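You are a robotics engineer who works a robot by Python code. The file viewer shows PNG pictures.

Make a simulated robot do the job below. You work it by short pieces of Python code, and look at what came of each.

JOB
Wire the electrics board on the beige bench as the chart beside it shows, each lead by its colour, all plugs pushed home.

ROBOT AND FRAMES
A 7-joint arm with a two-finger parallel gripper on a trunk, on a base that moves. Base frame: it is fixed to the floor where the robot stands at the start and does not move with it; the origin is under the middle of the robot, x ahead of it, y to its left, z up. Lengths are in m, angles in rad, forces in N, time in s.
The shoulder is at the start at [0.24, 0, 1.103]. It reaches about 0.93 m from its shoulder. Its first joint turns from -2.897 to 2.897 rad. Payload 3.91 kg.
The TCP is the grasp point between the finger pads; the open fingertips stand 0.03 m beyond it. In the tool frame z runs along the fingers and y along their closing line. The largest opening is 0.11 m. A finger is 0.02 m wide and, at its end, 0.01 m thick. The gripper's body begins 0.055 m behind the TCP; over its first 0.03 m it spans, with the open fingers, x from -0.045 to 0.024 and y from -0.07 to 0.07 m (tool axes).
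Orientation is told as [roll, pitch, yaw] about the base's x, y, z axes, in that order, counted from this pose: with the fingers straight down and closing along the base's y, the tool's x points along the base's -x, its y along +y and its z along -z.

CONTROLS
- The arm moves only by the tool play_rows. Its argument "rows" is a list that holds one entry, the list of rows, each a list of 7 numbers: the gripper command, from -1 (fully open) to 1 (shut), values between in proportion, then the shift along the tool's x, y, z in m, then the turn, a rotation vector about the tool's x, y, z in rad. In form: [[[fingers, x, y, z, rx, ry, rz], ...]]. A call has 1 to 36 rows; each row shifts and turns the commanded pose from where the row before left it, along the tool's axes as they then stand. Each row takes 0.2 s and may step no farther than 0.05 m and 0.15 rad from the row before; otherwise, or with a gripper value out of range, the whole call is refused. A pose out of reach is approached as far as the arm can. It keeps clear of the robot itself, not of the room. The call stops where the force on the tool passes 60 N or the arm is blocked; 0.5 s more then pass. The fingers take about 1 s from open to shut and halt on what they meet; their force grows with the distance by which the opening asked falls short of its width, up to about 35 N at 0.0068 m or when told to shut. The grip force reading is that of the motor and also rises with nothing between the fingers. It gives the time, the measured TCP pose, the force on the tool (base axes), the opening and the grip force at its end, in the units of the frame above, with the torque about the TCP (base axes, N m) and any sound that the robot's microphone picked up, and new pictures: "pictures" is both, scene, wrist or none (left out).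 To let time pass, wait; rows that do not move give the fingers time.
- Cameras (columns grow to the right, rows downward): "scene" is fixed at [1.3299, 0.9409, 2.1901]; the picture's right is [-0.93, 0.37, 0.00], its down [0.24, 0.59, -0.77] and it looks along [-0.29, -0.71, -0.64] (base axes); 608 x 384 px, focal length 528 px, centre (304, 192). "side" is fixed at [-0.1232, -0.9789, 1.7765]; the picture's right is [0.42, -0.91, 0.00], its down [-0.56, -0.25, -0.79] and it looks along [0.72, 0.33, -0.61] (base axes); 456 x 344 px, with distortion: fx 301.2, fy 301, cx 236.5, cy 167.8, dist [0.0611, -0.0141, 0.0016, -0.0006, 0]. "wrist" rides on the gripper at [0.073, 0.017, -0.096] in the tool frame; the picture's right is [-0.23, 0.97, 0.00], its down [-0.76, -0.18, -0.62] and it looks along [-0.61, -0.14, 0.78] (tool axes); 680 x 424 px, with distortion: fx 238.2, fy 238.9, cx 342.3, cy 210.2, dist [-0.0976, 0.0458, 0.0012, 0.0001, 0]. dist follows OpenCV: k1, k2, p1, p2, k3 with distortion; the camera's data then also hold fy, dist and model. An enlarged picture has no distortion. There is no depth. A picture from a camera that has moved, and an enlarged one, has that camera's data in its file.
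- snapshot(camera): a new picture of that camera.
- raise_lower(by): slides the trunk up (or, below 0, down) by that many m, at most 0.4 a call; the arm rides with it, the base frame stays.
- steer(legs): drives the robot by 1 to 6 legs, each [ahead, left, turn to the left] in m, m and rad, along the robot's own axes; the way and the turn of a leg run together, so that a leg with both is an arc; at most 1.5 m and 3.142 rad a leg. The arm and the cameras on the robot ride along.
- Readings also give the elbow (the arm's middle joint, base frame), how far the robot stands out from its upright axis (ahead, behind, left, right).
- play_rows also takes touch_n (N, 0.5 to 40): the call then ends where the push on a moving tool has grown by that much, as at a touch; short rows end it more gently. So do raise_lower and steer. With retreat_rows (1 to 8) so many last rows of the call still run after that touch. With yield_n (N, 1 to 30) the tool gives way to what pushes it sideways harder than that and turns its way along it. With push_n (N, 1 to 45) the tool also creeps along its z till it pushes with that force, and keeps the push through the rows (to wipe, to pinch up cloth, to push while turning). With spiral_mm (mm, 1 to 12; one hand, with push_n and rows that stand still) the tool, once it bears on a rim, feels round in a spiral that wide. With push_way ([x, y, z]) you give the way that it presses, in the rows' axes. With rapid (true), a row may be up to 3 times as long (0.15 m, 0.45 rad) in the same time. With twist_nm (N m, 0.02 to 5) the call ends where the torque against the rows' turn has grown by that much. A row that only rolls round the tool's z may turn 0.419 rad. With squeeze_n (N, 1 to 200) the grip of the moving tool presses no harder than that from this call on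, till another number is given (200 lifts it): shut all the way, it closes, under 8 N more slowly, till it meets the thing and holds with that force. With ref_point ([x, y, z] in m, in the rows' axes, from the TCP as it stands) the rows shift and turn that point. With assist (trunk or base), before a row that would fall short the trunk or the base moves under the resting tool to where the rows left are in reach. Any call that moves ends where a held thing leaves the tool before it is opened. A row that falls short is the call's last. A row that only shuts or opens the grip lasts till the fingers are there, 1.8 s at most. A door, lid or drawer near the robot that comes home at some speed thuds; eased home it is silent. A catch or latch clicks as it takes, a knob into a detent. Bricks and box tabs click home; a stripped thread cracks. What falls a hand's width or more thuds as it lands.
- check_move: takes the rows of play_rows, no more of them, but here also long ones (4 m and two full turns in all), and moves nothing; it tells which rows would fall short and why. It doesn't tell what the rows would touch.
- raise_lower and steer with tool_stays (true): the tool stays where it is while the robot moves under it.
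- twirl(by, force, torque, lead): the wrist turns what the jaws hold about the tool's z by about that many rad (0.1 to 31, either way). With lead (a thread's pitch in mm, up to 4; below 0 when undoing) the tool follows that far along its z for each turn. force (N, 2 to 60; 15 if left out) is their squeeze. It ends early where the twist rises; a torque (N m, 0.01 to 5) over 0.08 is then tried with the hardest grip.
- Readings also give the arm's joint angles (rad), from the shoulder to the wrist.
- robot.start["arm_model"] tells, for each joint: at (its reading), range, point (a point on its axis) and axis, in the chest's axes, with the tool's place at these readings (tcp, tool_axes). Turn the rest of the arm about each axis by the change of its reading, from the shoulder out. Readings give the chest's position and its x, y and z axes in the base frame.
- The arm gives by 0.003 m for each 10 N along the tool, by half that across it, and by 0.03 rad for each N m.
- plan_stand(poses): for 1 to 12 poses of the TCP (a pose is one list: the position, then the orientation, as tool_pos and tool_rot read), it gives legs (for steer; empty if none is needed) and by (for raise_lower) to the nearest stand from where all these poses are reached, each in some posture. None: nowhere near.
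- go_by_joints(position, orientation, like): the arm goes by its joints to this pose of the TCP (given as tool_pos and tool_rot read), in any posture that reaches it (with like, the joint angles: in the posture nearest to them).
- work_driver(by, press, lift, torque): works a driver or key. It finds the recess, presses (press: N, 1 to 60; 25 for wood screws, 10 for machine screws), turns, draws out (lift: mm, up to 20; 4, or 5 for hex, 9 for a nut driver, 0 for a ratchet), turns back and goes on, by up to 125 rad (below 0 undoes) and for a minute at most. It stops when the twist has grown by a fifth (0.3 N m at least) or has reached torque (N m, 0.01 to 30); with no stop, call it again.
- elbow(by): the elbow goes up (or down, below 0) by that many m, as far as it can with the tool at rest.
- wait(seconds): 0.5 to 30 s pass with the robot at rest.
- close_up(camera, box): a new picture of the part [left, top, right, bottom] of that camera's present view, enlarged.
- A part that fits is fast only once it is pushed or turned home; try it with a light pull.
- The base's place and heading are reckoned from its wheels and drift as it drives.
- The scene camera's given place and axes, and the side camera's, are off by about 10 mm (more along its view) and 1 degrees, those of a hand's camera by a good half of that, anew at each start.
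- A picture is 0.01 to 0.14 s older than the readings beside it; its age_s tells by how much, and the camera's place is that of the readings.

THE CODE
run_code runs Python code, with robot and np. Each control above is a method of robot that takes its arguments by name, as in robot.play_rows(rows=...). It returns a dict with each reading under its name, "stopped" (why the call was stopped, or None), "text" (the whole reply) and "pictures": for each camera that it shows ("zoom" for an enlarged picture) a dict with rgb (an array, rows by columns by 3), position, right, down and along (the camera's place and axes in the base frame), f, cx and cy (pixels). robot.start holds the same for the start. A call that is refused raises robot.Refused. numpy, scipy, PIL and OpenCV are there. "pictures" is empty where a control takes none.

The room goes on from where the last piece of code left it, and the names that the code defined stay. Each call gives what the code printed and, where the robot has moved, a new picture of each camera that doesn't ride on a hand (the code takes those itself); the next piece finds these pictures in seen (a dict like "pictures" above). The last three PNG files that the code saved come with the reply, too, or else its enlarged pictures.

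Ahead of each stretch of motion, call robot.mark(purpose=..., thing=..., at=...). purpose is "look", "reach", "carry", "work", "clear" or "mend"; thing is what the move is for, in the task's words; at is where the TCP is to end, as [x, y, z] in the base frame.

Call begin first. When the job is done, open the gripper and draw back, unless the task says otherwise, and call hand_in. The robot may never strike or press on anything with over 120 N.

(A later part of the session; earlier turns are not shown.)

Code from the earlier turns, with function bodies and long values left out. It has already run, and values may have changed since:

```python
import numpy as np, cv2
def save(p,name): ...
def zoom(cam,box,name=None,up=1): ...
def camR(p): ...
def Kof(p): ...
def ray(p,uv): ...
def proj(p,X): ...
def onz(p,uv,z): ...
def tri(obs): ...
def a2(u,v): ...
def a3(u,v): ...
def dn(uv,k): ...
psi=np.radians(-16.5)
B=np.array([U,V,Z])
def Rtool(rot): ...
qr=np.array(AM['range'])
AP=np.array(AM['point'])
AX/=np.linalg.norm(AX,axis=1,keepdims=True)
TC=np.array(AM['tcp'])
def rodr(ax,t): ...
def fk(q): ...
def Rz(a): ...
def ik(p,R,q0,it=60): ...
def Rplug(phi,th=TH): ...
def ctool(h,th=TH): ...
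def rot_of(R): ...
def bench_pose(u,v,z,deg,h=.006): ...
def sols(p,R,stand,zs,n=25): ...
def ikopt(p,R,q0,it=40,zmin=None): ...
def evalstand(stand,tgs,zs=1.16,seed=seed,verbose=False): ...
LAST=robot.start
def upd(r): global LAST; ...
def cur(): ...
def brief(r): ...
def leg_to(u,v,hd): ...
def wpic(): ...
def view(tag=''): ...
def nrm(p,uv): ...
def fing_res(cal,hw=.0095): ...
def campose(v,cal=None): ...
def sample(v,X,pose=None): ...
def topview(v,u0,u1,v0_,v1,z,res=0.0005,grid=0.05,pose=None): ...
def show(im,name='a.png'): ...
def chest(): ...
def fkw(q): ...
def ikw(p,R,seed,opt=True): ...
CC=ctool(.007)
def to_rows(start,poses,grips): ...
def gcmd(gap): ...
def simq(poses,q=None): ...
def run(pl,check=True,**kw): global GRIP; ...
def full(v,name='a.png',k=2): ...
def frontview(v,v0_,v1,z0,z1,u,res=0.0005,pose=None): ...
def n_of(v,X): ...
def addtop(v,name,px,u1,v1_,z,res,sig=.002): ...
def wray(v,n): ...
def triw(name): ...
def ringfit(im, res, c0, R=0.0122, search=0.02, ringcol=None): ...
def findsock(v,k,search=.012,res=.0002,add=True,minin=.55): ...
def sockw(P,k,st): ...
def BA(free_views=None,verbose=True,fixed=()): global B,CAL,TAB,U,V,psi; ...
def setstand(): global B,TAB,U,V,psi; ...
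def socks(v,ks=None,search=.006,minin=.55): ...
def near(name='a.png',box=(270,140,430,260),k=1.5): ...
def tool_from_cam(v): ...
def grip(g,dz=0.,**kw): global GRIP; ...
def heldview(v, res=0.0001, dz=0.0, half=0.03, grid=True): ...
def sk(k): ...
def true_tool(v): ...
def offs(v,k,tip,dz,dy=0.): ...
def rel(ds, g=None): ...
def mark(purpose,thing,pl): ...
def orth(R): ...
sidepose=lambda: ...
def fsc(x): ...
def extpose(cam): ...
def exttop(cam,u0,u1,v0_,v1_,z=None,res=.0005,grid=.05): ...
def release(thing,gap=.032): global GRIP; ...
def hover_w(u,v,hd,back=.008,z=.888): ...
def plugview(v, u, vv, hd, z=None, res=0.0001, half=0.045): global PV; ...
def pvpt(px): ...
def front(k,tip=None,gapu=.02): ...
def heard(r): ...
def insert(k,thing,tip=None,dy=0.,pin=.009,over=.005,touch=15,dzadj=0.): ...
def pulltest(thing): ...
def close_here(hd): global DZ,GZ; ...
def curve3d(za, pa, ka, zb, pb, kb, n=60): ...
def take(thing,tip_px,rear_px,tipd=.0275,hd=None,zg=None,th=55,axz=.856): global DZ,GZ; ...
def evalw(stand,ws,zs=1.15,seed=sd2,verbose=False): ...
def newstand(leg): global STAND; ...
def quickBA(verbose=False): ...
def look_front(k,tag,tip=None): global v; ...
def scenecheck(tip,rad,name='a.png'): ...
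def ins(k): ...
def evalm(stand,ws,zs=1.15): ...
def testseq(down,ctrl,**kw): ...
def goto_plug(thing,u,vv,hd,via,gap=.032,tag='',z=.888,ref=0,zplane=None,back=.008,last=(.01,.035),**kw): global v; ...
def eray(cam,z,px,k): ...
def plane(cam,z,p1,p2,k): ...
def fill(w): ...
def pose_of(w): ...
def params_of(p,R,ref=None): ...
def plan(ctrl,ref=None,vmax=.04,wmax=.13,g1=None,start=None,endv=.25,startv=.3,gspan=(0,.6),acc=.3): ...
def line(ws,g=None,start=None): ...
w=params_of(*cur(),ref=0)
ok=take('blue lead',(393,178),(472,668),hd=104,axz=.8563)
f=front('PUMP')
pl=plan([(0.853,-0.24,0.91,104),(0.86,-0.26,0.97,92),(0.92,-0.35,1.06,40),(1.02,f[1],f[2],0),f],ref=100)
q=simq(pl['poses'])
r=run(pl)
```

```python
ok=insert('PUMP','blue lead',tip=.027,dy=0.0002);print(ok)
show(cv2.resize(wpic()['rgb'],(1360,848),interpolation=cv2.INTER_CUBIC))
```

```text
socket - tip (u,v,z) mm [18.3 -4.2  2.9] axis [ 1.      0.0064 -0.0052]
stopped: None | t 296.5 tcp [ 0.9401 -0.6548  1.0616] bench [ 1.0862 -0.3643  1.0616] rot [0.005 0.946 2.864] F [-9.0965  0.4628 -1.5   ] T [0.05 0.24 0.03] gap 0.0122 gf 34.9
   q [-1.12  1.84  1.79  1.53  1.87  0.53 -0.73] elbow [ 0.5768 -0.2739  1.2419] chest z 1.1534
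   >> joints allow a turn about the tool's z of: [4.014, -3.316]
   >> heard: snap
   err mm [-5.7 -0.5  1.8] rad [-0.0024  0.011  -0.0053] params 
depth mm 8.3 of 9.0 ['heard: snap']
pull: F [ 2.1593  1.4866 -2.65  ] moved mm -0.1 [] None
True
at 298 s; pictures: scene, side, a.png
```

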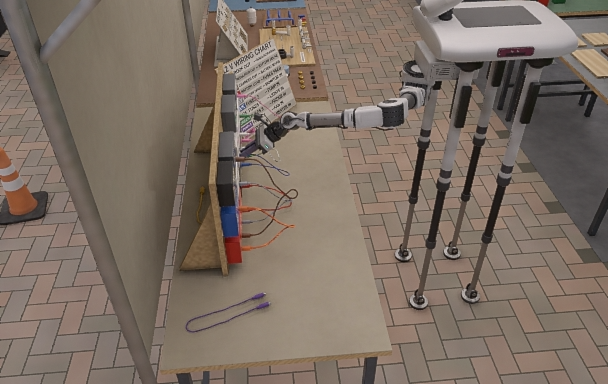

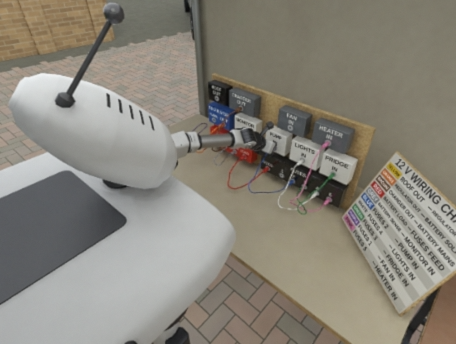

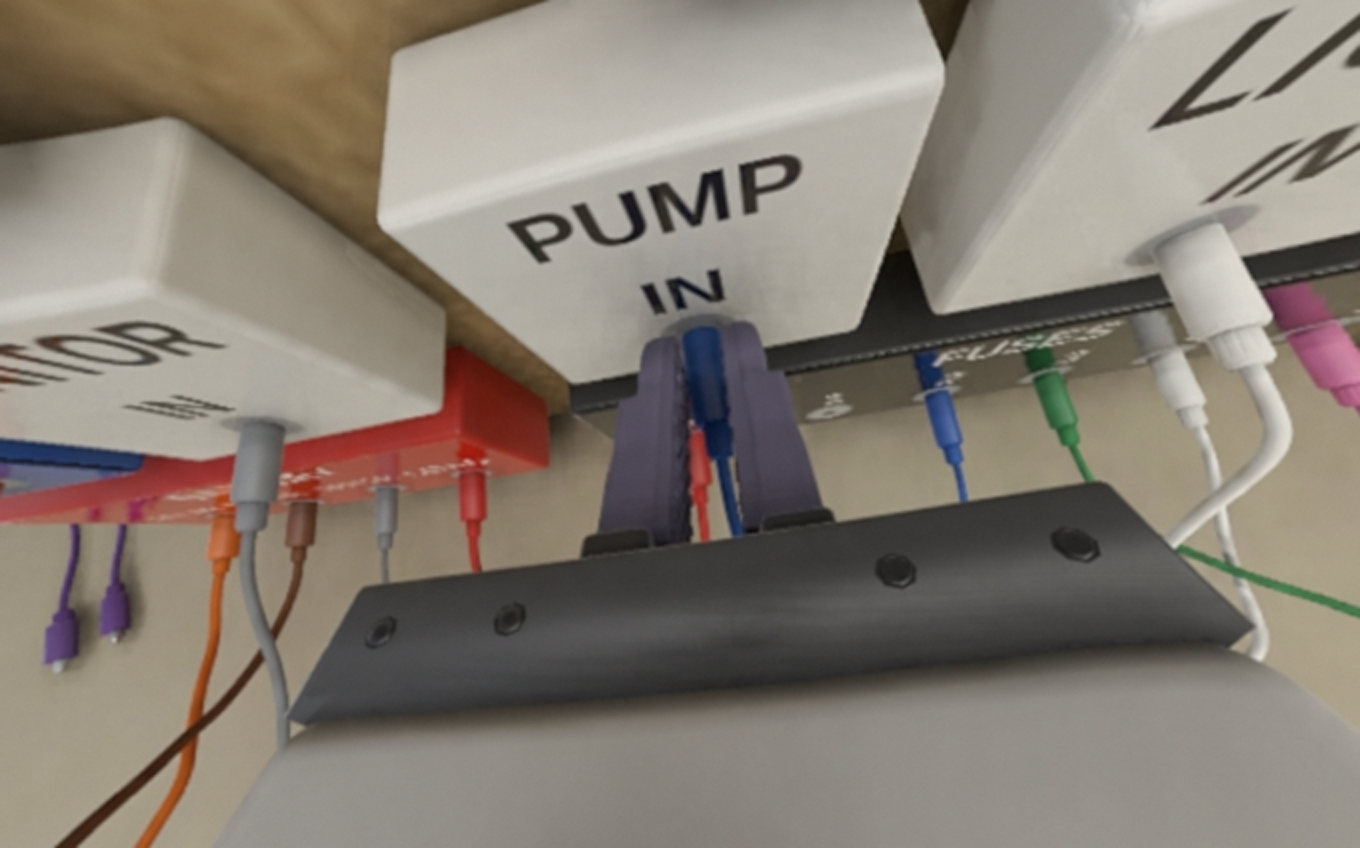

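```python
print(LAST['text'])
print(robot.start['text'][:1500])
show(cv2.resize(robot.start['pictures']['side']['rgb'],(1368,1032),interpolation=cv2.INTER_CUBIC),'a.png')
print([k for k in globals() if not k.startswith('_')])
```

```text
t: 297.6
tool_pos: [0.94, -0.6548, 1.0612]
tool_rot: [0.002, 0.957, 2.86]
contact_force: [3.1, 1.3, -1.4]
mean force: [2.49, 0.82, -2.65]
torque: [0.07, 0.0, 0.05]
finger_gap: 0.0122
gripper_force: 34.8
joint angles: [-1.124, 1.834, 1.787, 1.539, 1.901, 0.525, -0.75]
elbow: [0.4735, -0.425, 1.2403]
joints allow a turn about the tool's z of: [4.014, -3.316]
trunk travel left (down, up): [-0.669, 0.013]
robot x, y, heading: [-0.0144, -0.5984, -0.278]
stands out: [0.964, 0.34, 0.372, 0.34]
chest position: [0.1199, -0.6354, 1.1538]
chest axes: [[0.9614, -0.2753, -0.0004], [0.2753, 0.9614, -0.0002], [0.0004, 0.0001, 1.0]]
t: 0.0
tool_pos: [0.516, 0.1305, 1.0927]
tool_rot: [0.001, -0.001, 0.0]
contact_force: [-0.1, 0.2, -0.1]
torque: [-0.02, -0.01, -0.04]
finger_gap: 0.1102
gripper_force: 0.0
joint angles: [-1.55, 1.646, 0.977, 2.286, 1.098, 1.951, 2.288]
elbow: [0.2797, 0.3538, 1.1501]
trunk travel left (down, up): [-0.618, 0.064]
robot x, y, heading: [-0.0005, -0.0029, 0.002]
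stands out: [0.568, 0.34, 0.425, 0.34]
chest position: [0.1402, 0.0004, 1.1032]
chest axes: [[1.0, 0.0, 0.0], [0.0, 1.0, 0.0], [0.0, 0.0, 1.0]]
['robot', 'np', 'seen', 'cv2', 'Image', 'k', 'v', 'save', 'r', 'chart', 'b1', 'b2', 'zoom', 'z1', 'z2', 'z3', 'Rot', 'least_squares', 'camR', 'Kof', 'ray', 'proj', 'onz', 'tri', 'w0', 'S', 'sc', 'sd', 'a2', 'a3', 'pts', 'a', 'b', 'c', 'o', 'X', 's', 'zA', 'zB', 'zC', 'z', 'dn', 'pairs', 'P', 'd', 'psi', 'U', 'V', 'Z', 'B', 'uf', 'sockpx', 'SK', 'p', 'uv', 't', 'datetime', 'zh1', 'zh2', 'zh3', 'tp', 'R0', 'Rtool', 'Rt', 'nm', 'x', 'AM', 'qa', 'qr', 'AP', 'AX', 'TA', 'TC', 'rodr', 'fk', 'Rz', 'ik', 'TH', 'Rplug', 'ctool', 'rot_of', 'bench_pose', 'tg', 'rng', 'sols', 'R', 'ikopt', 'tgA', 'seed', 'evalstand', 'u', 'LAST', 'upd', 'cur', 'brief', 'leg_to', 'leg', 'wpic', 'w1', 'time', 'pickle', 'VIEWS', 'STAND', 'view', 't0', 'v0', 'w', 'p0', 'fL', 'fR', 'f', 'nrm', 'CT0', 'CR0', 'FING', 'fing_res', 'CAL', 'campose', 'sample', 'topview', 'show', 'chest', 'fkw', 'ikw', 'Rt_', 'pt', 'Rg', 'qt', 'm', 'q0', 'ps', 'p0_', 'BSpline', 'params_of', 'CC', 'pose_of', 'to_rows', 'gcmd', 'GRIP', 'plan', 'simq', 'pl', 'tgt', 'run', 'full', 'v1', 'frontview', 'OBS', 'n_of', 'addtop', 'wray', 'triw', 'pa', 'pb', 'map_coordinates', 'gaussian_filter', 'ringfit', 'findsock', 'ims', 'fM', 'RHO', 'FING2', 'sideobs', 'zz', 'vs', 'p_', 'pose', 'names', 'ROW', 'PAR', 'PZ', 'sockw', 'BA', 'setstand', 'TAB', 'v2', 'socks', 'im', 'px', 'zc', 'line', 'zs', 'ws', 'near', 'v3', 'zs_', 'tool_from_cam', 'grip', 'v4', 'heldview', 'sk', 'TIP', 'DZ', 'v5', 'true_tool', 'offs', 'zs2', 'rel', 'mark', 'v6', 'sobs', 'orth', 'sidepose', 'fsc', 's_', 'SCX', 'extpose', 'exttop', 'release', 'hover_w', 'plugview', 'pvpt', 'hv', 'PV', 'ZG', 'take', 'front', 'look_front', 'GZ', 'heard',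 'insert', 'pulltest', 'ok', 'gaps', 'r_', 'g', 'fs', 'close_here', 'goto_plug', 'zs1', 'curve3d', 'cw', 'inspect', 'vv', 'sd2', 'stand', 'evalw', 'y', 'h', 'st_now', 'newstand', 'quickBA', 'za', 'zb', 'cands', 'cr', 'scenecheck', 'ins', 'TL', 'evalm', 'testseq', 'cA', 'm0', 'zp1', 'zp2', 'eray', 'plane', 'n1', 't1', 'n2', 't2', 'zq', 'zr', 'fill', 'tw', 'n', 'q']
at 298 s; pictures: a.png
```

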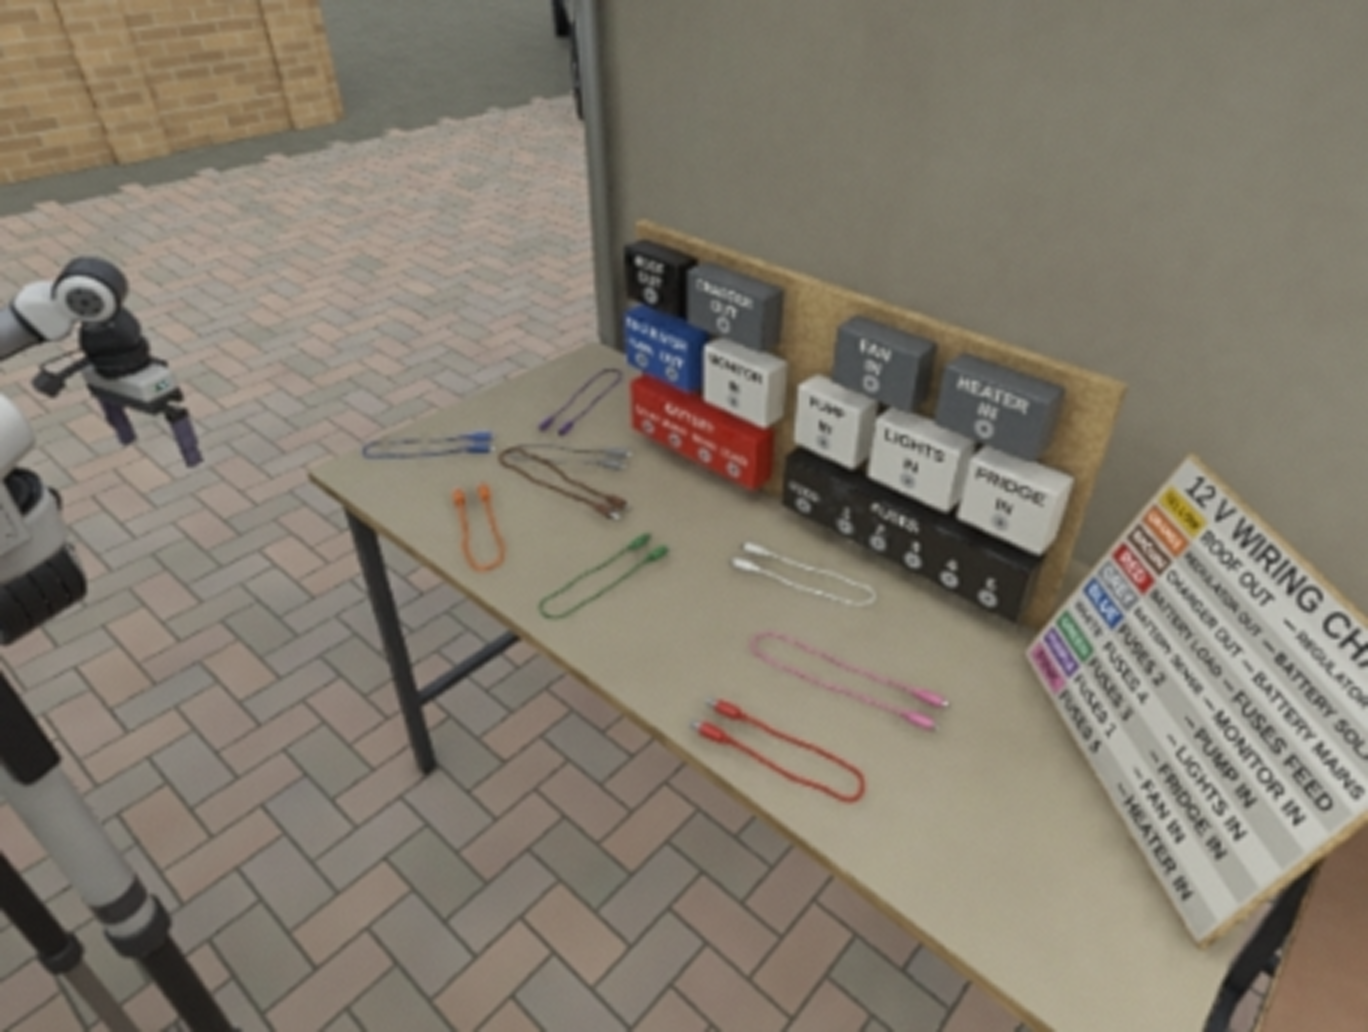

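```python
za=zoom('scene',[140,90,300,290],'a.png',2)
zb=zoom('scene',[380,0,608,330],'b.png',2)
zc=zoom('scene',[0,0,300,384],'c.png',2)
print(CC,qr,AP,AX,TC)
```

```text
[-0.0057  0.      0.0239] [[-2.8623  2.8623]
 [-1.1519  2.1642]
 [-2.5656  2.5656]
 [ 0.0349  2.5656]
 [-2.8623  2.8623]
 [-2.0071  2.0071]
 [-3.002   3.002 ]] [[0.1    0.     0.1   ]
 [0.1    0.     0.    ]
 [0.1022 0.1077 0.0081]
 [0.1367 0.3568 0.0466]
 [0.2268 0.3015 0.1044]
 [0.3764 0.1304 0.1954]
 [0.3764 0.1304 0.1254]] [[ 0.      0.     -1.    ]
 [ 0.9998 -0.0209  0.    ]
 [ 0.0208  0.997   0.0749]
 [ 0.5605  0.0504 -0.8266]
 [ 0.611  -0.6989  0.3718]
 [ 0.7529  0.6581 -0.0004]
 [-0.0003 -0.0002 -1.    ]] [ 0.3763  0.1303 -0.0096]
at 298 s; pictures: a.png, b.png, c.png
```

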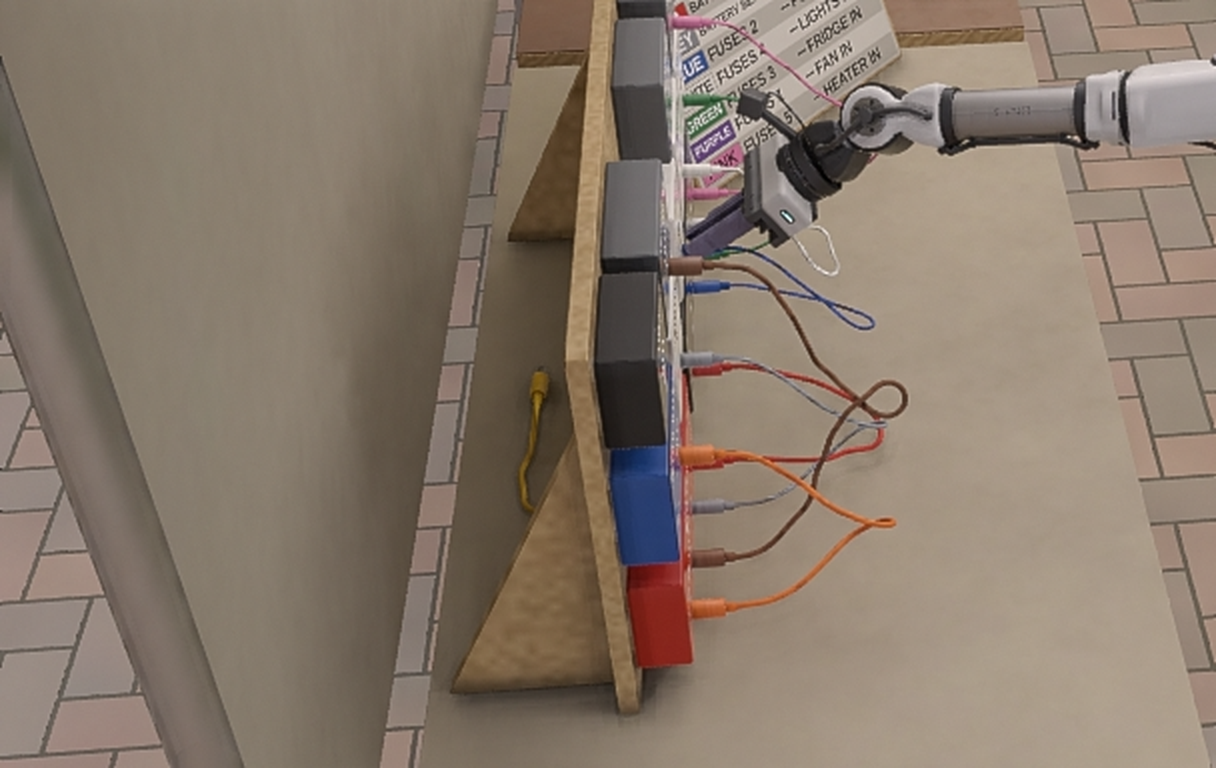

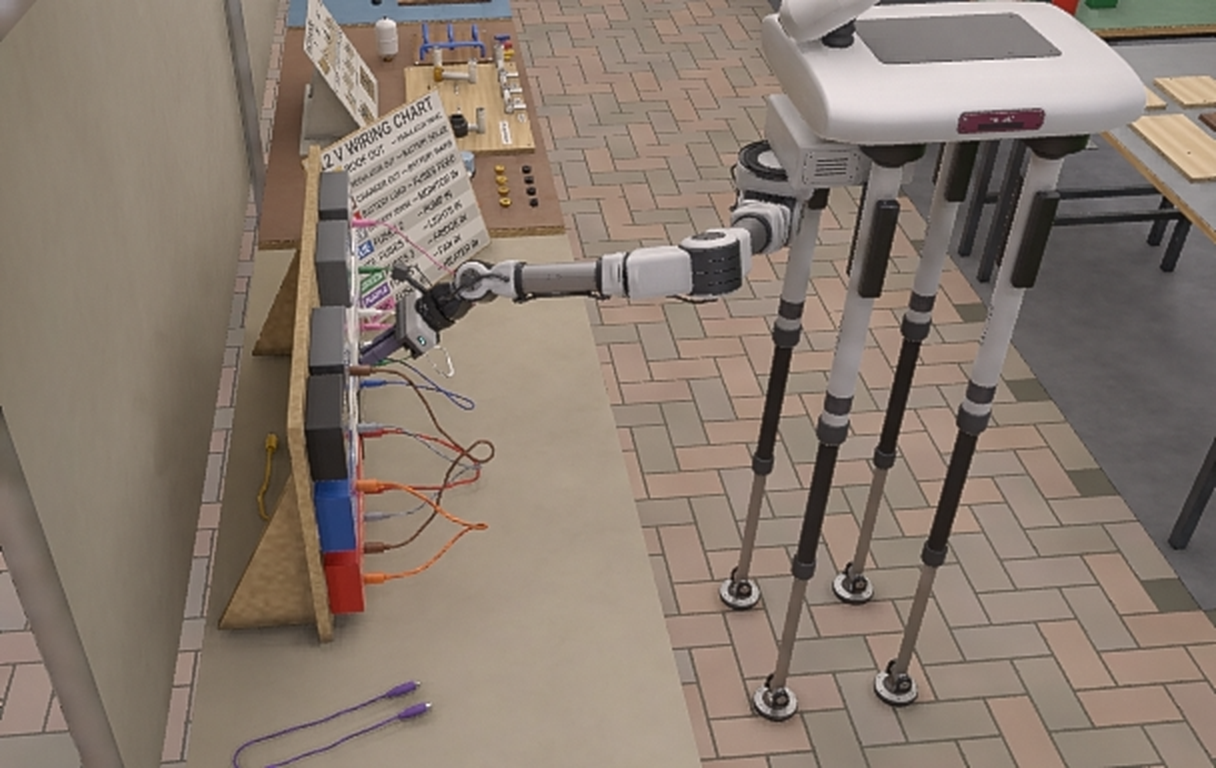

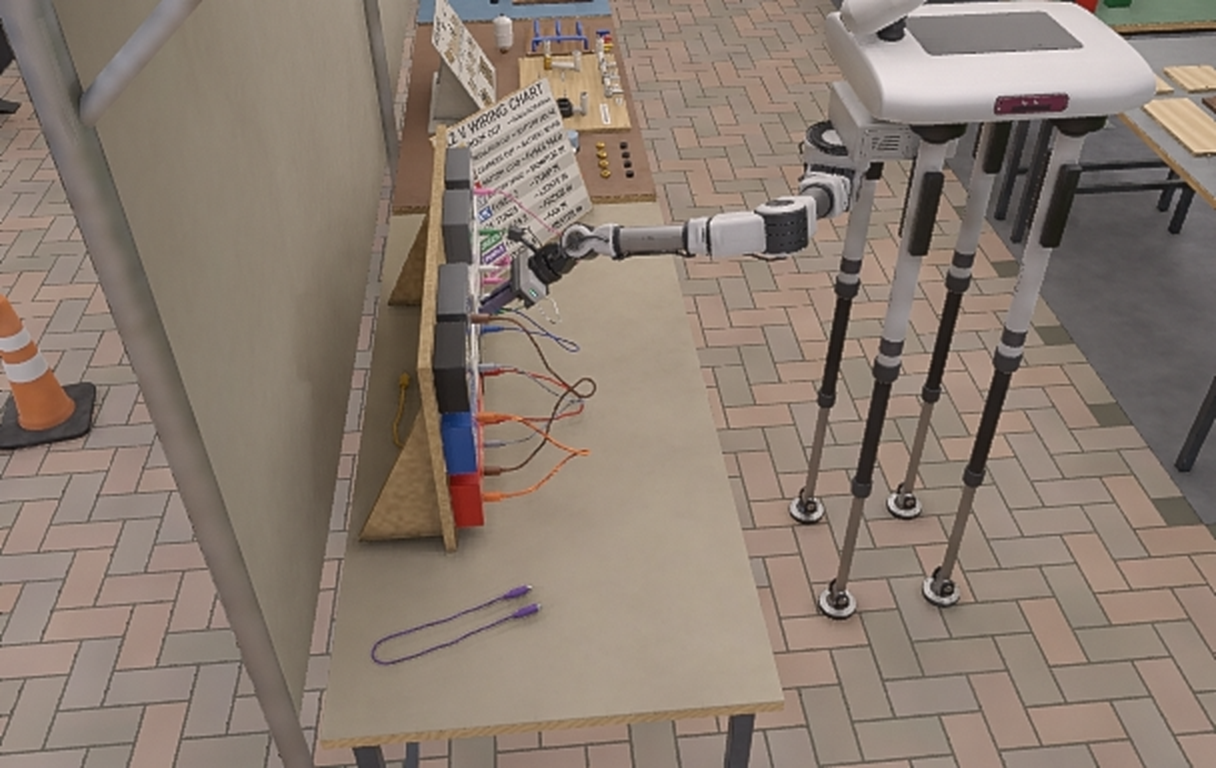

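```python
def sdbox(P,lo,hi):
    d=np.maximum(np.array(lo)-P,P-np.array(hi));return np.linalg.norm(np.maximum(d,0),axis=-1)+np.minimum(d.max(-1),0)
OFF=np.zeros(3);WALL=1.385
def obst(P):
    P=P-OFF;o={}
    o['panel']=sdbox(P,(1.171,-.74,.849),(1.189,.08,1.24));o['boxes']=sdbox(P,(1.121,-.72,.87),(1.171,.05,1.245))
    sl=((P[:,0]-1.189)*.296+(P[:,2]-.849)*.151-.0447)/.332;dv=np.abs(P[:,1]-.037)-.008;du=1.18-P[:,0];dz=P[:,2]-1.145
    D=np.c_[np.maximum(np.maximum(sl,du),dz),dv];o['gusset']=np.linalg.norm(np.maximum(D,0),axis=1)+np.minimum(D.max(1),0)
    o['wall']=sdbox(P,(WALL,-2,.7),(WALL+.02,.39,2.2));o['pole']=np.hypot(P[:,0]-1.39,P[:,1]-.39)-.022
    o['table']=sdbox(P,(.683,-1.3,.82),(1.358,.425,.849));return o
def armpts(ps,p,R):
    # ps: joint points, p,R tool; all in bench axes -> points, radii, names
    P=[];r=[];n=[]
    def seg(a,b,ra,rb,nm,k=7):
        for s in np.linspace(0,1,k): P.append(a+(b-a)*s);r.append(ra+(rb-ra)*s);n.append(nm)
    seg(ps[1],ps[3],.06,.06,'upper');seg(ps[3],ps[4],.062,.052,'elbow',4);m=ps[4]+(ps[5]-ps[4])*.3;seg(ps[4],m,.052,.048,'fore',4);seg(m,ps[5],.036,.036,'fore',9)
    seg(ps[5],p-R[:,2]*.13,.05,.045,'wrist',3)
    for x in (-.03,.01):
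        for y in (-.058,0,.058):
            for z in (-.07,-.105): P.append(p+R@np.array([x,y,z]));r.append(.017);n.append('hand')
    P.append(p+R@np.array([.078,.017,-.104]));r.append(.025);n.append('cam')
    return np.array(P),np.array(r),n
def clr(ps,p,R,skip=(('hand','table'),)):
    P,r,n=armpts(ps,p,R);o=obst(P);out=[]
    for k,d in o.items():
        d=d-r
        for i in range(len(d)):
            if (n[i],k) in skip: d[i]=9
        i=np.argmin(d);out.append((round(float(d[i]),3),n[i],k))
    return sorted(out)
def bfk(stand,zs,q):
    Rb=Rz(stand[2]);c=np.array([stand[0],stand[1],zs])+Rb@np.array([.14,0,0]);p,R,ps,_=fk(q);return ps@Rb.T+c,c+Rb@p,Rb@R
def bik(stand,zs,w,seed):
    Rb=Rz(stand[2]);c=np.array([stand[0],stand[1],zs])+Rb@np.array([.14,0,0]);p,R=pose_of(w);return ik(Rb.T@(B@p-c),Rb.T@(B@R),seed)
def selfmotion(stand,zs,w,seed,n=26,st=.1):
    q,e=bik(stand,zs,w,seed)
    if e>1e-3: return []
    out=[q]
    for sg in (1,-1):
        q1=q.copy();pn=None
        for i in range(n):
            pp,RR,ps,axs=fk(q1);J=np.r_[np.cross(axs,pp-ps).T,axs.T];nv=np.linalg.svd(J)[2][-1]
            nv=nv*(np.sign(nv[2])*sg if pn is None else np.sign(nv@pn));pn=nv
            q2=q1+st*nv
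            if (q2<qr[:,0]).any() or (q2>qr[:,1]).any(): break
            q1,e=bik(stand,zs,w,q2)
            if e>1e-3: break
            out.append(q1)
    return sorted(out,key=lambda x:x[2])
print('now',clr(*[x for x in (fkw(np.array(LAST['joint angles']))[2]@B.T,B@cur()[0],B@cur()[1])])[:3])
print('max wrist',max(np.linalg.norm(fk(np.array([0,1.5,0,a,0,0,0]))[2][5]-fk(np.zeros(7))[2][1]) for a in np.linspace(.035,.6,30)))
sd_=np.array([-.6,1.8,2.1,1.2,2.2,.8,-1.])
for w in [(1.288,-.387,.858,-90,55),(1.288,-.25,.856,-90,40),(1.288,-.25,.856,-90,55)]:
    print(w)
    for st_ in [(1.25,.78,-90),(1.18,.78,-90),(1.1,.78,-90),(1.15,.775,-78),(1.05,.775,-70),(1.15,.70,-80)]:
        s=(st_[0],st_[1],np.radians(st_[2]));best=None
        for q in selfmotion(s,1.155,w,sd_):
            a=bfk(s,1.155,q);c=clr(*a)
            if best is None or c[0][0]>best[0][0][0]: best=(c[:2],np.round(q,2),np.round(a[0][3],2))
        print('  ',st_,best)
```

```text
now [(0.05, 'cam', 'boxes'), (0.1, 'cam', 'panel'), (0.242, 'wrist', 'table')]
max wrist 0.7234347896605597
(1.288, -0.387, 0.858, -90, 55)
   (1.25, 0.78, -90) None
   (1.18, 0.78, -90) None
   (1.1, 0.78, -90) None
   (1.15, 0.775, -78) None
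   (1.05, 0.775, -70) None
   (1.15, 0.7, -80) ([(0.02, 'elbow', 'wall'), (0.024, 'hand', 'panel')], array([-0.19,  1.66,  2.54,  0.78,  1.67,  0.12, -1.02]), array([1.3 , 0.12, 1.16]))
(1.288, -0.25, 0.856, -90, 40)
   (1.25, 0.78, -90) ([(-0.008, 'fore', 'gusset'), (-0.006, 'elbow', 'wall')], array([-0.32,  0.92,  0.53,  1.04,  2.81,  1.17, -0.16]), array([1.33, 0.24, 0.96]))
   (1.18, 0.78, -90) ([(0.011, 'elbow', 'wall'), (0.024, 'hand', 'panel')], array([-0.43,  1.81,  2.56,  0.99,  1.01,  0.31, -0.42]), array([1.31, 0.21, 1.21]))
   (1.1, 0.78, -90) ([(0.022, 'hand', 'wall'), (0.024, 'hand', 'panel')], array([-0.63,  1.64,  2.19,  0.85,  1.21,  0.48, -0.2 ]), array([1.29, 0.23, 1.16]))
   (1.15, 0.775, -78) ([(-0.002, 'elbow', 'wall'), (0.024, 'hand', 'panel')], array([-0.2 ,  1.81,  2.55,  1.01,  1.11,  0.32, -0.53]), array([1.32, 0.21, 1.21]))
   (1.05, 0.775, -70) ([(0.022, 'hand', 'wall'), (0.024, 'hand', 'panel')], array([-0.18,  1.7 ,  2.38,  0.85,  1.02,  0.41, -0.21]), array([1.29, 0.23, 1.18]))
   (1.15, 0.7, -80) ([(-0.017, 'elbow', 'wall'), (-0.012, 'fore', 'gusset')], array([-0.48,  0.79,  0.79,  1.42,  2.7 ,  1.29, -0.2 ]), array([1.34, 0.23, 0.92]))
(1.288, -0.25, 0.856, -90, 55)
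   (1.25, 0.78, -90) ([(-0.038, 'elbow', 'wall'), (-0.013, 'upper', 'pole')], array([-0.5 ,  0.82,  0.78,  1.23,  2.85,  0.91, -0.32]), array([1.36, 0.28, 0.93]))
   (1.18, 0.78, -90) ([(-0.011, 'fore', 'gusset'), (-0.008, 'elbow', 'wall')], array([-0.63,  0.87,  0.87,  1.19,  2.69,  0.85, -0.23]), array([1.33, 0.29, 0.94]))
   (1.1, 0.78, -90) ([(0.02, 'elbow', 'wall'), (0.02, 'fore', 'gusset')], array([-0.65,  1.73,  2.44,  1.07,  2.61,  0.1 , -1.78]), array([1.3 , 0.24, 1.19]))
   (1.15, 0.775, -78) ([(-0.014, 'fore', 'gusset'), (-0.007, 'elbow', 'wall')], array([-0.35,  0.83,  0.77,  1.2 ,  2.77,  0.88, -0.21]), array([1.33, 0.29, 0.93]))
   (1.05, 0.775, -70) ([(0.021, 'elbow', 'wall'), (0.022, 'fore', 'gusset')], array([-0.19,  1.77,  2.56,  1.07,  2.85,  0.12, -2.16]), array([1.3 , 0.23, 1.2 ]))
   (1.15, 0.7, -80) ([(-0.025, 'elbow', 'table'), (-0.02, 'elbow', 'wall')], array([-0.62,  0.67,  0.9 ,  1.56,  2.8 ,  1.01, -0.23]), array([1.34, 0.28, 0.89]))
at 298 s; pictures: none, as the robot has not moved
```

```python
def best_post(s,w,zs=1.155,seed=np.array([-.55,1.8,2.3,1.1,1.1,.5,-.3]),skip=(('hand','table'),('hand','wall'),('hand','panel'))):
    res=[]
    for q in selfmotion(s,zs,w,seed,n=16):
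        a=bfk(s,zs,q);c=clr(*a,skip=skip);res.append((c[0][0],c[:3],np.round(q,2),np.round(a[0][3],2)))
    return res
for w in [(1.288,-.22,.857,-90,20),(1.288,-.22,.857,-90,30),(1.288,-.22,.857,-90,40)]:
    print(w)
    for st_ in [(1.2,.78,-90),(1.15,.78,-90),(1.1,.78,-90),(1.05,.78,-90),(1.0,.78,-90),(1.0,.78,-70),(0.95,.78,-70)]:
        s=(st_[0],st_[1],np.radians(st_[2]));res=best_post(s,w)
        if res:
            b_=max(res,key=lambda x:x[0]);good=[x[2][2] for x in res if x[0]>.015]
            print('  ',st_,b_[1][:2],b_[2],b_[3],'q3 ok',(min(good),max(good)) if good else None)
        else: print('  ',st_,None)
```

```text
(1.288, -0.22, 0.857, -90, 20)
   (1.2, 0.78, -90) [(0.023, 'elbow', 'wall'), (0.042, 'hand', 'boxes')] [-0.34  1.76  2.53  0.73  0.71  0.81 -0.12] [1.3  0.19 1.19] q3 ok (np.float64(2.47), np.float64(2.53))
   (1.15, 0.78, -90) [(0.04, 'elbow', 'wall'), (0.04, 'fore', 'gusset')] [-0.41  1.7   2.44  0.64  0.77  0.87 -0.03] [1.27 0.2  1.18] q3 ok (np.float64(1.18), np.float64(2.56))
   (1.1, 0.78, -90) [(0.016, 'fore', 'gusset'), (0.036, 'elbow', 'panel')] [-0.49  1.54  1.93  0.47  1.24  1.03  0.05] [1.24 0.21 1.13] q3 ok (np.float64(1.93), np.float64(2.27))
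   (1.05, 0.78, -90) None
   (1.0, 0.78, -90) None
   (1.0, 0.78, -70) None
   (0.95, 0.78, -70) None
(1.288, -0.22, 0.857, -90, 30)
   (1.2, 0.78, -90) [(-0.002, 'elbow', 'wall'), (0.042, 'hand', 'boxes')] [-0.42  1.85  2.54  1.02  0.89  0.51 -0.33] [1.33 0.21 1.23] q3 ok None
   (1.15, 0.78, -90) [(0.026, 'elbow', 'wall'), (0.042, 'hand', 'boxes')] [-0.48  1.82  2.54  0.95  0.79  0.52 -0.16] [1.3  0.21 1.22] q3 ok (np.float64(2.43), np.float64(2.54))
   (1.1, 0.78, -90) [(0.039, 'fore', 'gusset'), (0.04, 'elbow', 'wall')] [-0.56  1.76  2.43  0.86  0.82  0.59 -0.04] [1.27 0.22 1.2 ] q3 ok (np.float64(1.24), np.float64(2.53))
   (1.05, 0.78, -90) [(0.021, 'fore', 'gusset'), (0.042, 'hand', 'boxes')] [-0.67  1.6   2.07  0.71  1.14  0.75  0.03] [1.25 0.24 1.15] q3 ok (np.float64(1.69), np.float64(2.48))
   (1.0, 0.78, -90) [(-0.012, 'fore', 'gusset'), (0.008, 'fore', 'panel')] [-0.62  1.52  1.97  0.44  1.09  0.85  0.27] [1.18 0.23 1.12] q3 ok None
   (1.0, 0.78, -70) [(0.025, 'fore', 'gusset'), (0.042, 'elbow', 'wall')] [-0.25  1.58  2.04  0.67  1.2   0.77 -0.02] [1.26 0.24 1.14] q3 ok (np.float64(1.58), np.float64(2.52))
   (0.95, 0.78, -70) [(-0.007, 'fore', 'gusset'), (0.016, 'fore', 'panel')] [-0.21  1.51  1.94  0.42  1.14  0.85  0.22] [1.2  0.23 1.12] q3 ok None
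(1.288, -0.22, 0.857, -90, 40)
   (1.2, 0.78, -90) [(-0.015, 'elbow', 'wall'), (0.036, 'upper', 'pole')] [-0.46  1.89  2.57  1.2   1.37  0.26 -0.82] [1.34 0.22 1.24] q3 ok None
   (1.15, 0.78, -90) [(0.01, 'elbow', 'wall'), (0.042, 'hand', 'boxes')] [-0.53  1.86  2.55  1.14  1.16  0.26 -0.53] [1.31 0.23 1.23] q3 ok None
   (1.1, 0.78, -90) [(0.034, 'elbow', 'wall'), (0.037, 'fore', 'gusset')] [-0.59  1.83  2.54  1.07  0.86  0.27 -0.17] [1.28 0.23 1.22] q3 ok (np.float64(2.37), np.float64(2.54))
   (1.05, 0.78, -90) [(0.029, 'elbow', 'wall'), (0.029, 'fore', 'gusset')] [-0.77  1.65  2.14  0.95  1.25  0.47 -0.14] [1.28 0.26 1.16] q3 ok (np.float64(1.52), np.float64(2.55))
   (1.0, 0.78, -90) [(0.014, 'fore', 'gusset'), (0.039, 'fore', 'panel')] [-0.78  1.61  2.13  0.79  1.04  0.52  0.14] [1.23 0.26 1.15] q3 ok None
   (1.0, 0.78, -70) [(0.031, 'fore', 'gusset'), (0.033, 'elbow', 'wall')] [-0.3   1.72  2.35  0.93  1.01  0.39 -0.13] [1.28 0.25 1.19] q3 ok (np.float64(2.08), np.float64(2.53))
   (0.95, 0.78, -70) [(0.018, 'fore', 'gusset'), (0.042, 'hand', 'boxes')] [-0.38  1.59  2.08  0.79  1.17  0.53  0.03] [1.25 0.27 1.14] q3 ok (np.float64(1.9), np.float64(2.53))
at 298 s; pictures: none, as the robot has not moved
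```

```python
def basepose():
    x,y,h=LAST['robot x, y, heading'];b=B@np.array([x,y,0]);return np.array([b[0],b[1],h-psi])
def legpath(s,leg,n=12):
    out=[]
    for f in np.linspace(0,1,n+1)[1:]:
        t=leg[2]*f;a=np.array(leg[:2])*f
        d=a if abs(t)<1e-6 else np.array([[np.sin(t),-(1-np.cos(t))],[1-np.cos(t),np.sin(t)]])@a/t
        out.append(np.r_[s[:2]+Rz(s[2])[:2,:2]@d,s[2]+t])
    return out
def leg_between(s,g):
    d=Rz(-s[2])[:2,:2]@(np.array(g[:2])-s[:2]);t=g[2]-s[2]
    if abs(t)<1e-6: return [float(d[0]),float(d[1]),0.]
    a=np.linalg.solve(np.array([[np.sin(t),-(1-np.cos(t))],[1-np.cos(t),np.sin(t)]])/t,d);return [float(a[0]),float(a[1]),float(t)]
def baseclr(s):
    P=np.array([[s[0],s[1],.84]]);o=obst(P);return round(float(min(o['table'][0],o['pole'][0])),3)
def simlegs(s,legs,q,zs=1.155,n=5):
    for lg in legs:
        for x in legpath(s,lg,n):
            a=bfk(x,zs,q);print(np.round([x[0],x[1],np.degrees(x[2])],2),'base',baseclr(x),'tool',np.round(a[1],2),'elb',np.round(a[0][3],2),clr(*a)[:1])
        s=x
    return s
def simarm(s,W,q,zs=1.155,step=2,skip=(('hand','table'),)):
    for i,w in enumerate(W):
        q,e=bik(s,zs,w,q)
        if i%step==0 or i==len(W)-1:
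            a=bfk(s,zs,q);print(np.round(w[:5],3),np.round(q,2),'e',round(e,4),'elb',np.round(a[0][3],2),clr(*a,skip=skip)[:2])
    return q
s0=basepose();print(s0)
pl=plan([(1.075,-.364,1.06,0),(1.03,-.37,1.12,0),(.92,-.40,1.18,0),(.835,-.42,1.18,0)],ref=0)
q=simarm(s0,pl['W'],np.array(LAST['joint angles']))
l1=leg_between(s0,(.17,.34,0));s1=legpath(s0,l1)[-1];l2=leg_between(s1,(.80,.97,-np.pi/2));s2=legpath(s1,l2)[-1];l3=leg_between(s2,(1.10,.97,-np.pi/2));print(l1,l2,l3)
s3=simlegs(s0,[l1,l2,l3],q,n=3)
a=bfk(s3,1.155,q);st=(B.T@a[1],B.T@a[2])
p2=plan([(1.28,.2,1.17,-90,52),(1.288,.1,1.15,-90,47),(1.288,.02,1.12,-90,45)],start=st,ref=-90)
q2=simarm(s3,p2['W'],q)
s4=simlegs(s3,[[.19,0,0]],q2)
a=bfk(s4,1.155,q2);st=(B.T@a[1],B.T@a[2])
p3=plan([(1.288,-.19,1.05,-90,38),(1.288,-.21,.95,-90,30),(1.288,-.22,.86,-90,30)],start=st,ref=-90)
q3=simarm(s4,p3['W'],q2,skip=(('hand','table'),('hand','wall'),('hand','panel')))
```

```text
[ 0.1543 -0.5783  0.0068]
[ 1.088 -0.364  1.053  0.051 54.905] [-1.17  1.86  1.77  1.59  1.9   0.53 -0.76] e 0.0 elb [ 0.56 -0.27  1.25] [(0.064, 'cam', 'boxes'), (0.114, 'cam', 'panel')]
[ 1.04  -0.37   1.097  0.001 54.997] [-1.3   1.95  1.69  1.77  1.85  0.56 -0.8 ] e 0.0 elb [ 0.52 -0.26  1.29] [(0.112, 'cam', 'boxes'), (0.162, 'cam', 'panel')]
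[ 0.98  -0.384  1.143  0.    55.   ] [-1.47  2.06  1.56  1.95  1.77  0.59 -0.83] e 0.0 elb [ 0.46 -0.26  1.32] [(0.177, 'cam', 'boxes'), (0.227, 'cam', 'panel')]
[ 0.91  -0.402  1.171  0.    55.   ] [-1.69  2.12  1.4   2.15  1.7   0.61 -0.86] e 0.0 elb [ 0.39 -0.27  1.35] [(0.251, 'cam', 'boxes'), (0.301, 'cam', 'panel')]
[ 0.85  -0.416  1.18   0.    55.   ] [-1.88  2.12  1.25  2.32  1.65  0.62 -0.87] e 0.0 elb [ 0.33 -0.28  1.35] [(0.312, 'cam', 'boxes'), (0.361, 'upper', 'table')]
[ 0.835 -0.42   1.18   0.    55.   ] [-1.93  2.11  1.22  2.36  1.64  0.63 -0.87] e 0.0 elb [ 0.32 -0.28  1.35] [(0.326, 'cam', 'boxes'), (0.361, 'upper', 'table')]
[0.018812228116542103, 0.9182838583444585, -0.006802047817340118] [2.0136152195704267e-16, 0.9896016858807848, -1.5707963267948966] [3.33066907387547e-17, 0.30000000000000004, 0.0]
[ 0.16 -0.27  0.26] base 0.524 tool [ 0.82 -0.12  1.2 ] elb [0.32 0.02 1.35] [(0.322, 'cam', 'boxes')]
[0.16 0.03 0.13] base 0.519 tool [0.83 0.19 1.2 ] elb [0.33 0.33 1.35] [(0.336, 'hand', 'boxes')]
[0.17 0.34 0.  ] base 0.513 tool [0.84 0.49 1.2 ] elb [0.34 0.63 1.35] [(0.35, 'upper', 'table')]
[  0.25   0.66 -30.  ] base 0.486 tool [0.91 0.46 1.2 ] elb [0.55 0.83 1.35] [(0.333, 'upper', 'table')]
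[  0.49   0.89 -60.  ] base 0.501 tool [0.95 0.39 1.2 ] elb [0.82 0.89 1.35] [(0.344, 'upper', 'table')]
[  0.8    0.97 -90.  ] base 0.545 tool [0.95 0.3  1.2 ] elb [1.09 0.8  1.35] [(0.301, 'hand', 'panel')]
[  0.9    0.97 -90.  ] base 0.545 tool [1.05 0.3  1.2 ] elb [1.19 0.8  1.35] [(0.239, 'hand', 'pole')]
[  1.     0.97 -90.  ] base 0.545 tool [1.15 0.3  1.2 ] elb [1.29 0.8  1.35] [(0.139, 'hand', 'pole')]
[  1.1    0.97 -90.  ] base 0.545 tool [1.25 0.3  1.2 ] elb [1.39 0.8  1.35] [(0.039, 'hand', 'pole')]
[  1.258   0.272   1.178 -90.321  54.421] [-1.87  2.13  1.26  2.31  1.64  0.62 -0.86] e 0.0 elb [1.4  0.79 1.35] [(0.034, 'hand', 'pole'), (0.051, 'hand', 'wall')]
[  1.273   0.208   1.168 -90.136  51.939] [-1.65  2.15  1.42  2.11  1.6   0.63 -0.79] e 0.0 elb [1.4  0.72 1.36] [(0.037, 'hand', 'wall'), (0.045, 'wrist', 'pole')]
[  1.283   0.133   1.153 -90.032  48.879] [-1.4   2.11  1.57  1.85  1.54  0.68 -0.68] e 0.0 elb [1.4  0.64 1.34] [(0.005, 'fore', 'pole'), (0.023, 'fore', 'wall')]
[  1.287   0.06    1.134 -90.002  46.17 ] [-1.16  2.03  1.67  1.56  1.49  0.75 -0.54] e 0.0 elb [1.38 0.57 1.31] [(-0.034, 'fore', 'pole'), (-0.017, 'fore', 'wall')]
[  1.288   0.02    1.12  -90.     45.   ] [-1.04  1.97  1.71  1.39  1.47  0.78 -0.46] e 0.0 elb [1.37 0.53 1.29] [(-0.041, 'elbow', 'pole'), (-0.023, 'elbow', 'wall')]
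[  1.1    0.93 -90.  ] base 0.507 tool [ 1.29 -0.01  1.14] elb [1.37 0.49 1.29] [(-0.044, 'elbow', 'pole')]
[  1.1    0.89 -90.  ] base 0.469 tool [ 1.29 -0.04  1.14] elb [1.37 0.45 1.29] [(-0.048, 'elbow', 'pole')]
[  1.1    0.86 -90.  ] base 0.431 tool [ 1.29 -0.08  1.14] elb [1.37 0.42 1.29] [(-0.054, 'elbow', 'pole')]
[  1.1    0.82 -90.  ] base 0.393 tool [ 1.29 -0.12  1.14] elb [1.37 0.38 1.29] [(-0.06, 'elbow', 'pole')]
[  1.1    0.78 -90.  ] base 0.355 tool [ 1.29 -0.16  1.14] elb [1.37 0.34 1.29] [(-0.046, 'elbow', 'wall')]
[  1.288  -0.174   1.104 -90.     43.448] [-1.01  1.95  1.73  1.36  1.46  0.79 -0.44] e 0.0 elb [1.37 0.33 1.28] [(-0.043, 'elbow', 'wall'), (-0.021, 'elbow', 'pole')]
[  1.288  -0.189   1.043 -90.     38.125] [-0.92  1.87  1.79  1.25  1.45  0.83 -0.38] e 0.0 elb [1.35 0.3  1.25] [(-0.032, 'elbow', 'wall'), (0.01, 'upper', 'pole')]
[  1.288  -0.204   0.97  -90.     33.248] [-0.82  1.75  1.85  1.1   1.45  0.85 -0.31] e 0.0 elb [1.34 0.27 1.21] [(-0.014, 'elbow', 'wall'), (0.036, 'upper', 'pole')]
[  1.288  -0.215   0.899 -90.     30.461] [-0.73  1.64  1.89  0.95  1.45  0.84 -0.23] e 0.0 elb [1.32 0.25 1.17] [(0.003, 'elbow', 'wall'), (0.042, 'hand', 'boxes')]
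[  1.288  -0.22    0.86  -90.     30.   ] [-0.69  1.57  1.9   0.86  1.46  0.8  -0.19] e 0.0 elb [1.3  0.24 1.14] [(0.011, 'elbow', 'wall'), (0.042, 'hand', 'boxes')]
at 298 s; pictures: none, as the robot has not moved
```

```python
pl=plan([(1.075,-.364,1.06,0),(1.03,-.366,1.12,0,53),(1.02,-.37,1.25,0,42),(1.07,-.37,1.31,0,35)],ref=0)
q=simarm(s0,pl['W'],np.array(LAST['joint angles']));print(robot.check_move(rows=[pl['rows']])['text'])
l1=leg_between(s0,(.10,-.05,0));s1=legpath(s0,l1)[-1];l2=leg_between(s1,(.78,.86,np.radians(-80)));s2=legpath(s1,l2)[-1];l3=leg_between(s2,(1.03,.84,-np.pi/2));print(l1,l2,l3)
s3=simlegs(s0,[l1,l2,l3],q,n=4)
s4=simlegs(s3,[leg_between(s3,(1.08,.78,-np.pi/2))],q,n=2)
a=bfk(s4,1.155,q);st=(B.T@a[1],B.T@a[2])
p3=plan([(1.288,-.18,1.22,-90,33),(1.288,-.23,1.05,-90,30),(1.288,-.22,.86,-90,30)],start=st,ref=-90)
q3=simarm(s4,p3['W'],q,skip=(('hand','table'),('hand','wall'),('hand','panel')))
```

```text
[ 1.089 -0.364  1.053  0.052 54.813] [-1.16  1.86  1.77  1.59  1.89  0.53 -0.76] e 0.0 elb [ 0.56 -0.27  1.25] [(0.063, 'cam', 'boxes'), (0.113, 'cam', 'panel')]
[ 1.052 -0.365  1.103  0.002 52.907] [-1.26  1.97  1.7   1.69  1.73  0.59 -0.69] e 0.0 elb [ 0.53 -0.27  1.29] [(0.096, 'cam', 'boxes'), (0.146, 'cam', 'panel')]
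[ 1.031 -0.368  1.174  0.    48.08 ] [-1.29  2.07  1.57  1.64  1.43  0.76 -0.49] e 0.0001 elb [ 0.51 -0.28  1.33] [(0.125, 'cam', 'boxes'), (0.172, 'cam', 'panel')]
[ 1.036 -0.369  1.246  0.    41.733] [-1.19  2.13  1.5   1.39  1.23  1.02 -0.31] e 0.0001 elb [ 0.54 -0.31  1.35] [(0.142, 'hand', 'boxes'), (0.188, 'hand', 'panel')]
[ 1.061 -0.37   1.299  0.    36.284] [-0.96  2.16  1.53  1.02  1.16  1.27 -0.15] e 0.0001 elb [ 0.59 -0.35  1.36] [(0.156, 'hand', 'boxes'), (0.193, 'hand', 'panel')]
[ 1.07 -0.37  1.31  0.   35.  ] [-0.87  2.16  1.55  0.88  1.16  1.33 -0.1 ] e 0.0 elb [ 0.61 -0.37  1.36] [(0.16, 'hand', 'boxes'), (0.194, 'hand', 'panel')]
every row is in reach
[-0.05251390131181241, 0.5285234337244963, -0.006802047817340118] [-0.06953919320580572, 1.2318504324443962, -1.3962634015954636] [0.041765820285763616, 0.24761972869593718, -0.17453292519943298]
[ 0.14 -0.45  0.29] base 0.543 tool [ 1.05 -0.24  1.33] elb [ 0.6  -0.24  1.36] [(0.167, 'hand', 'boxes')]
[ 0.13 -0.31  0.19] base 0.556 tool [ 1.03 -0.11  1.33] elb [ 0.59 -0.11  1.36] [(0.175, 'hand', 'boxes')]
[ 0.11 -0.18  0.1 ] base 0.57 tool [1.02 0.02 1.33] elb [0.57 0.03 1.36] [(0.184, 'hand', 'boxes')]
[ 0.1  -0.05  0.  ] base 0.583 tool [1.01 0.15 1.33] elb [0.56 0.16 1.36] [(0.197, 'hand', 'boxes')]
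[  0.14   0.25 -20.  ] base 0.547 tool [1.06 0.13 1.33] elb [0.64 0.29 1.36] [(0.176, 'hand', 'boxes')]
[  0.27   0.53 -40.  ] base 0.422 tool [1.1  0.1  1.33] elb [0.76 0.39 1.36] [(0.156, 'hand', 'boxes')]
[  0.5    0.74 -60.  ] base 0.364 tool [1.13 0.05 1.33] elb [0.91 0.44 1.36] [(0.127, 'hand', 'boxes')]
[  0.78   0.86 -80.  ] base 0.435 tool [1.14 0.   1.33] elb [1.06 0.44 1.36] [(0.112, 'hand', 'boxes')]
[  0.84   0.86 -82.5 ] base 0.434 tool [ 1.16 -0.01  1.33] elb [1.11 0.43 1.36] [(0.111, 'hand', 'boxes')]
[  0.91   0.86 -85.  ] base 0.43 tool [ 1.19 -0.03  1.33] elb [1.15 0.42 1.36] [(0.111, 'hand', 'boxes')]
[  0.97   0.85 -87.5 ] base 0.424 tool [ 1.21 -0.05  1.33] elb [1.19 0.4  1.36] [(0.102, 'hand', 'wall')]
[  1.03   0.84 -90.  ] base 0.415 tool [ 1.23 -0.07  1.33] elb [1.24 0.38 1.36] [(0.07, 'elbow', 'pole')]
[  1.06   0.81 -90.  ] base 0.385 tool [ 1.26 -0.1   1.33] elb [1.26 0.35 1.36] [(0.05, 'elbow', 'pole')]
[  1.08   0.78 -90.  ] base 0.355 tool [ 1.28 -0.13  1.33] elb [1.29 0.32 1.36] [(0.026, 'elbow', 'wall')]
[  1.283  -0.144   1.295 -90.329  34.669] [-0.86  2.14  1.57  0.89  1.17  1.32 -0.1 ] e 0.0 elb [1.29 0.32 1.35] [(0.025, 'elbow', 'wall'), (0.042, 'elbow', 'pole')]
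[  1.285  -0.167   1.235 -90.175  33.488] [-0.83  2.06  1.62  0.9   1.21  1.25 -0.11] e 0.0 elb [1.29 0.3  1.32] [(0.021, 'elbow', 'wall'), (0.049, 'elbow', 'pole')]
[  1.287  -0.189   1.162 -90.079  32.294] [-0.81  1.97  1.68  0.92  1.26  1.17 -0.13] e 0.0 elb [1.3  0.28 1.29] [(0.017, 'elbow', 'wall'), (0.041, 'hand', 'boxes')]
[  1.288  -0.205   1.088 -90.03   31.328] [-0.78  1.87  1.74  0.92  1.31  1.08 -0.14] e 0.0 elb [1.3  0.27 1.26] [(0.016, 'elbow', 'wall'), (0.042, 'hand', 'boxes')]
[  1.288  -0.216   1.012 -90.008  30.608] [-0.75  1.77  1.79  0.9   1.35  1.   -0.14] e 0.0 elb [1.3  0.26 1.22] [(0.016, 'elbow', 'wall'), (0.042, 'hand', 'boxes')]
[  1.288  -0.221   0.937 -90.001  30.157] [-0.72  1.66  1.84  0.86  1.39  0.91 -0.14] e 0.0 elb [1.29 0.25 1.18] [(0.019, 'elbow', 'wall'), (0.042, 'hand', 'boxes')]
[  1.288  -0.221   0.875 -90.     30.006] [-0.7   1.57  1.87  0.82  1.42  0.83 -0.13] e 0.0 elb [1.29 0.24 1.15] [(0.022, 'elbow', 'wall'), (0.04, 'fore', 'gusset')]
[  1.288  -0.22    0.86  -90.     30.   ] [-0.7   1.55  1.88  0.81  1.43  0.82 -0.12] e 0.0 elb [1.29 0.24 1.14] [(0.023, 'elbow', 'wall'), (0.034, 'fore', 'gusset')]
at 298 s; pictures: scene, side
```

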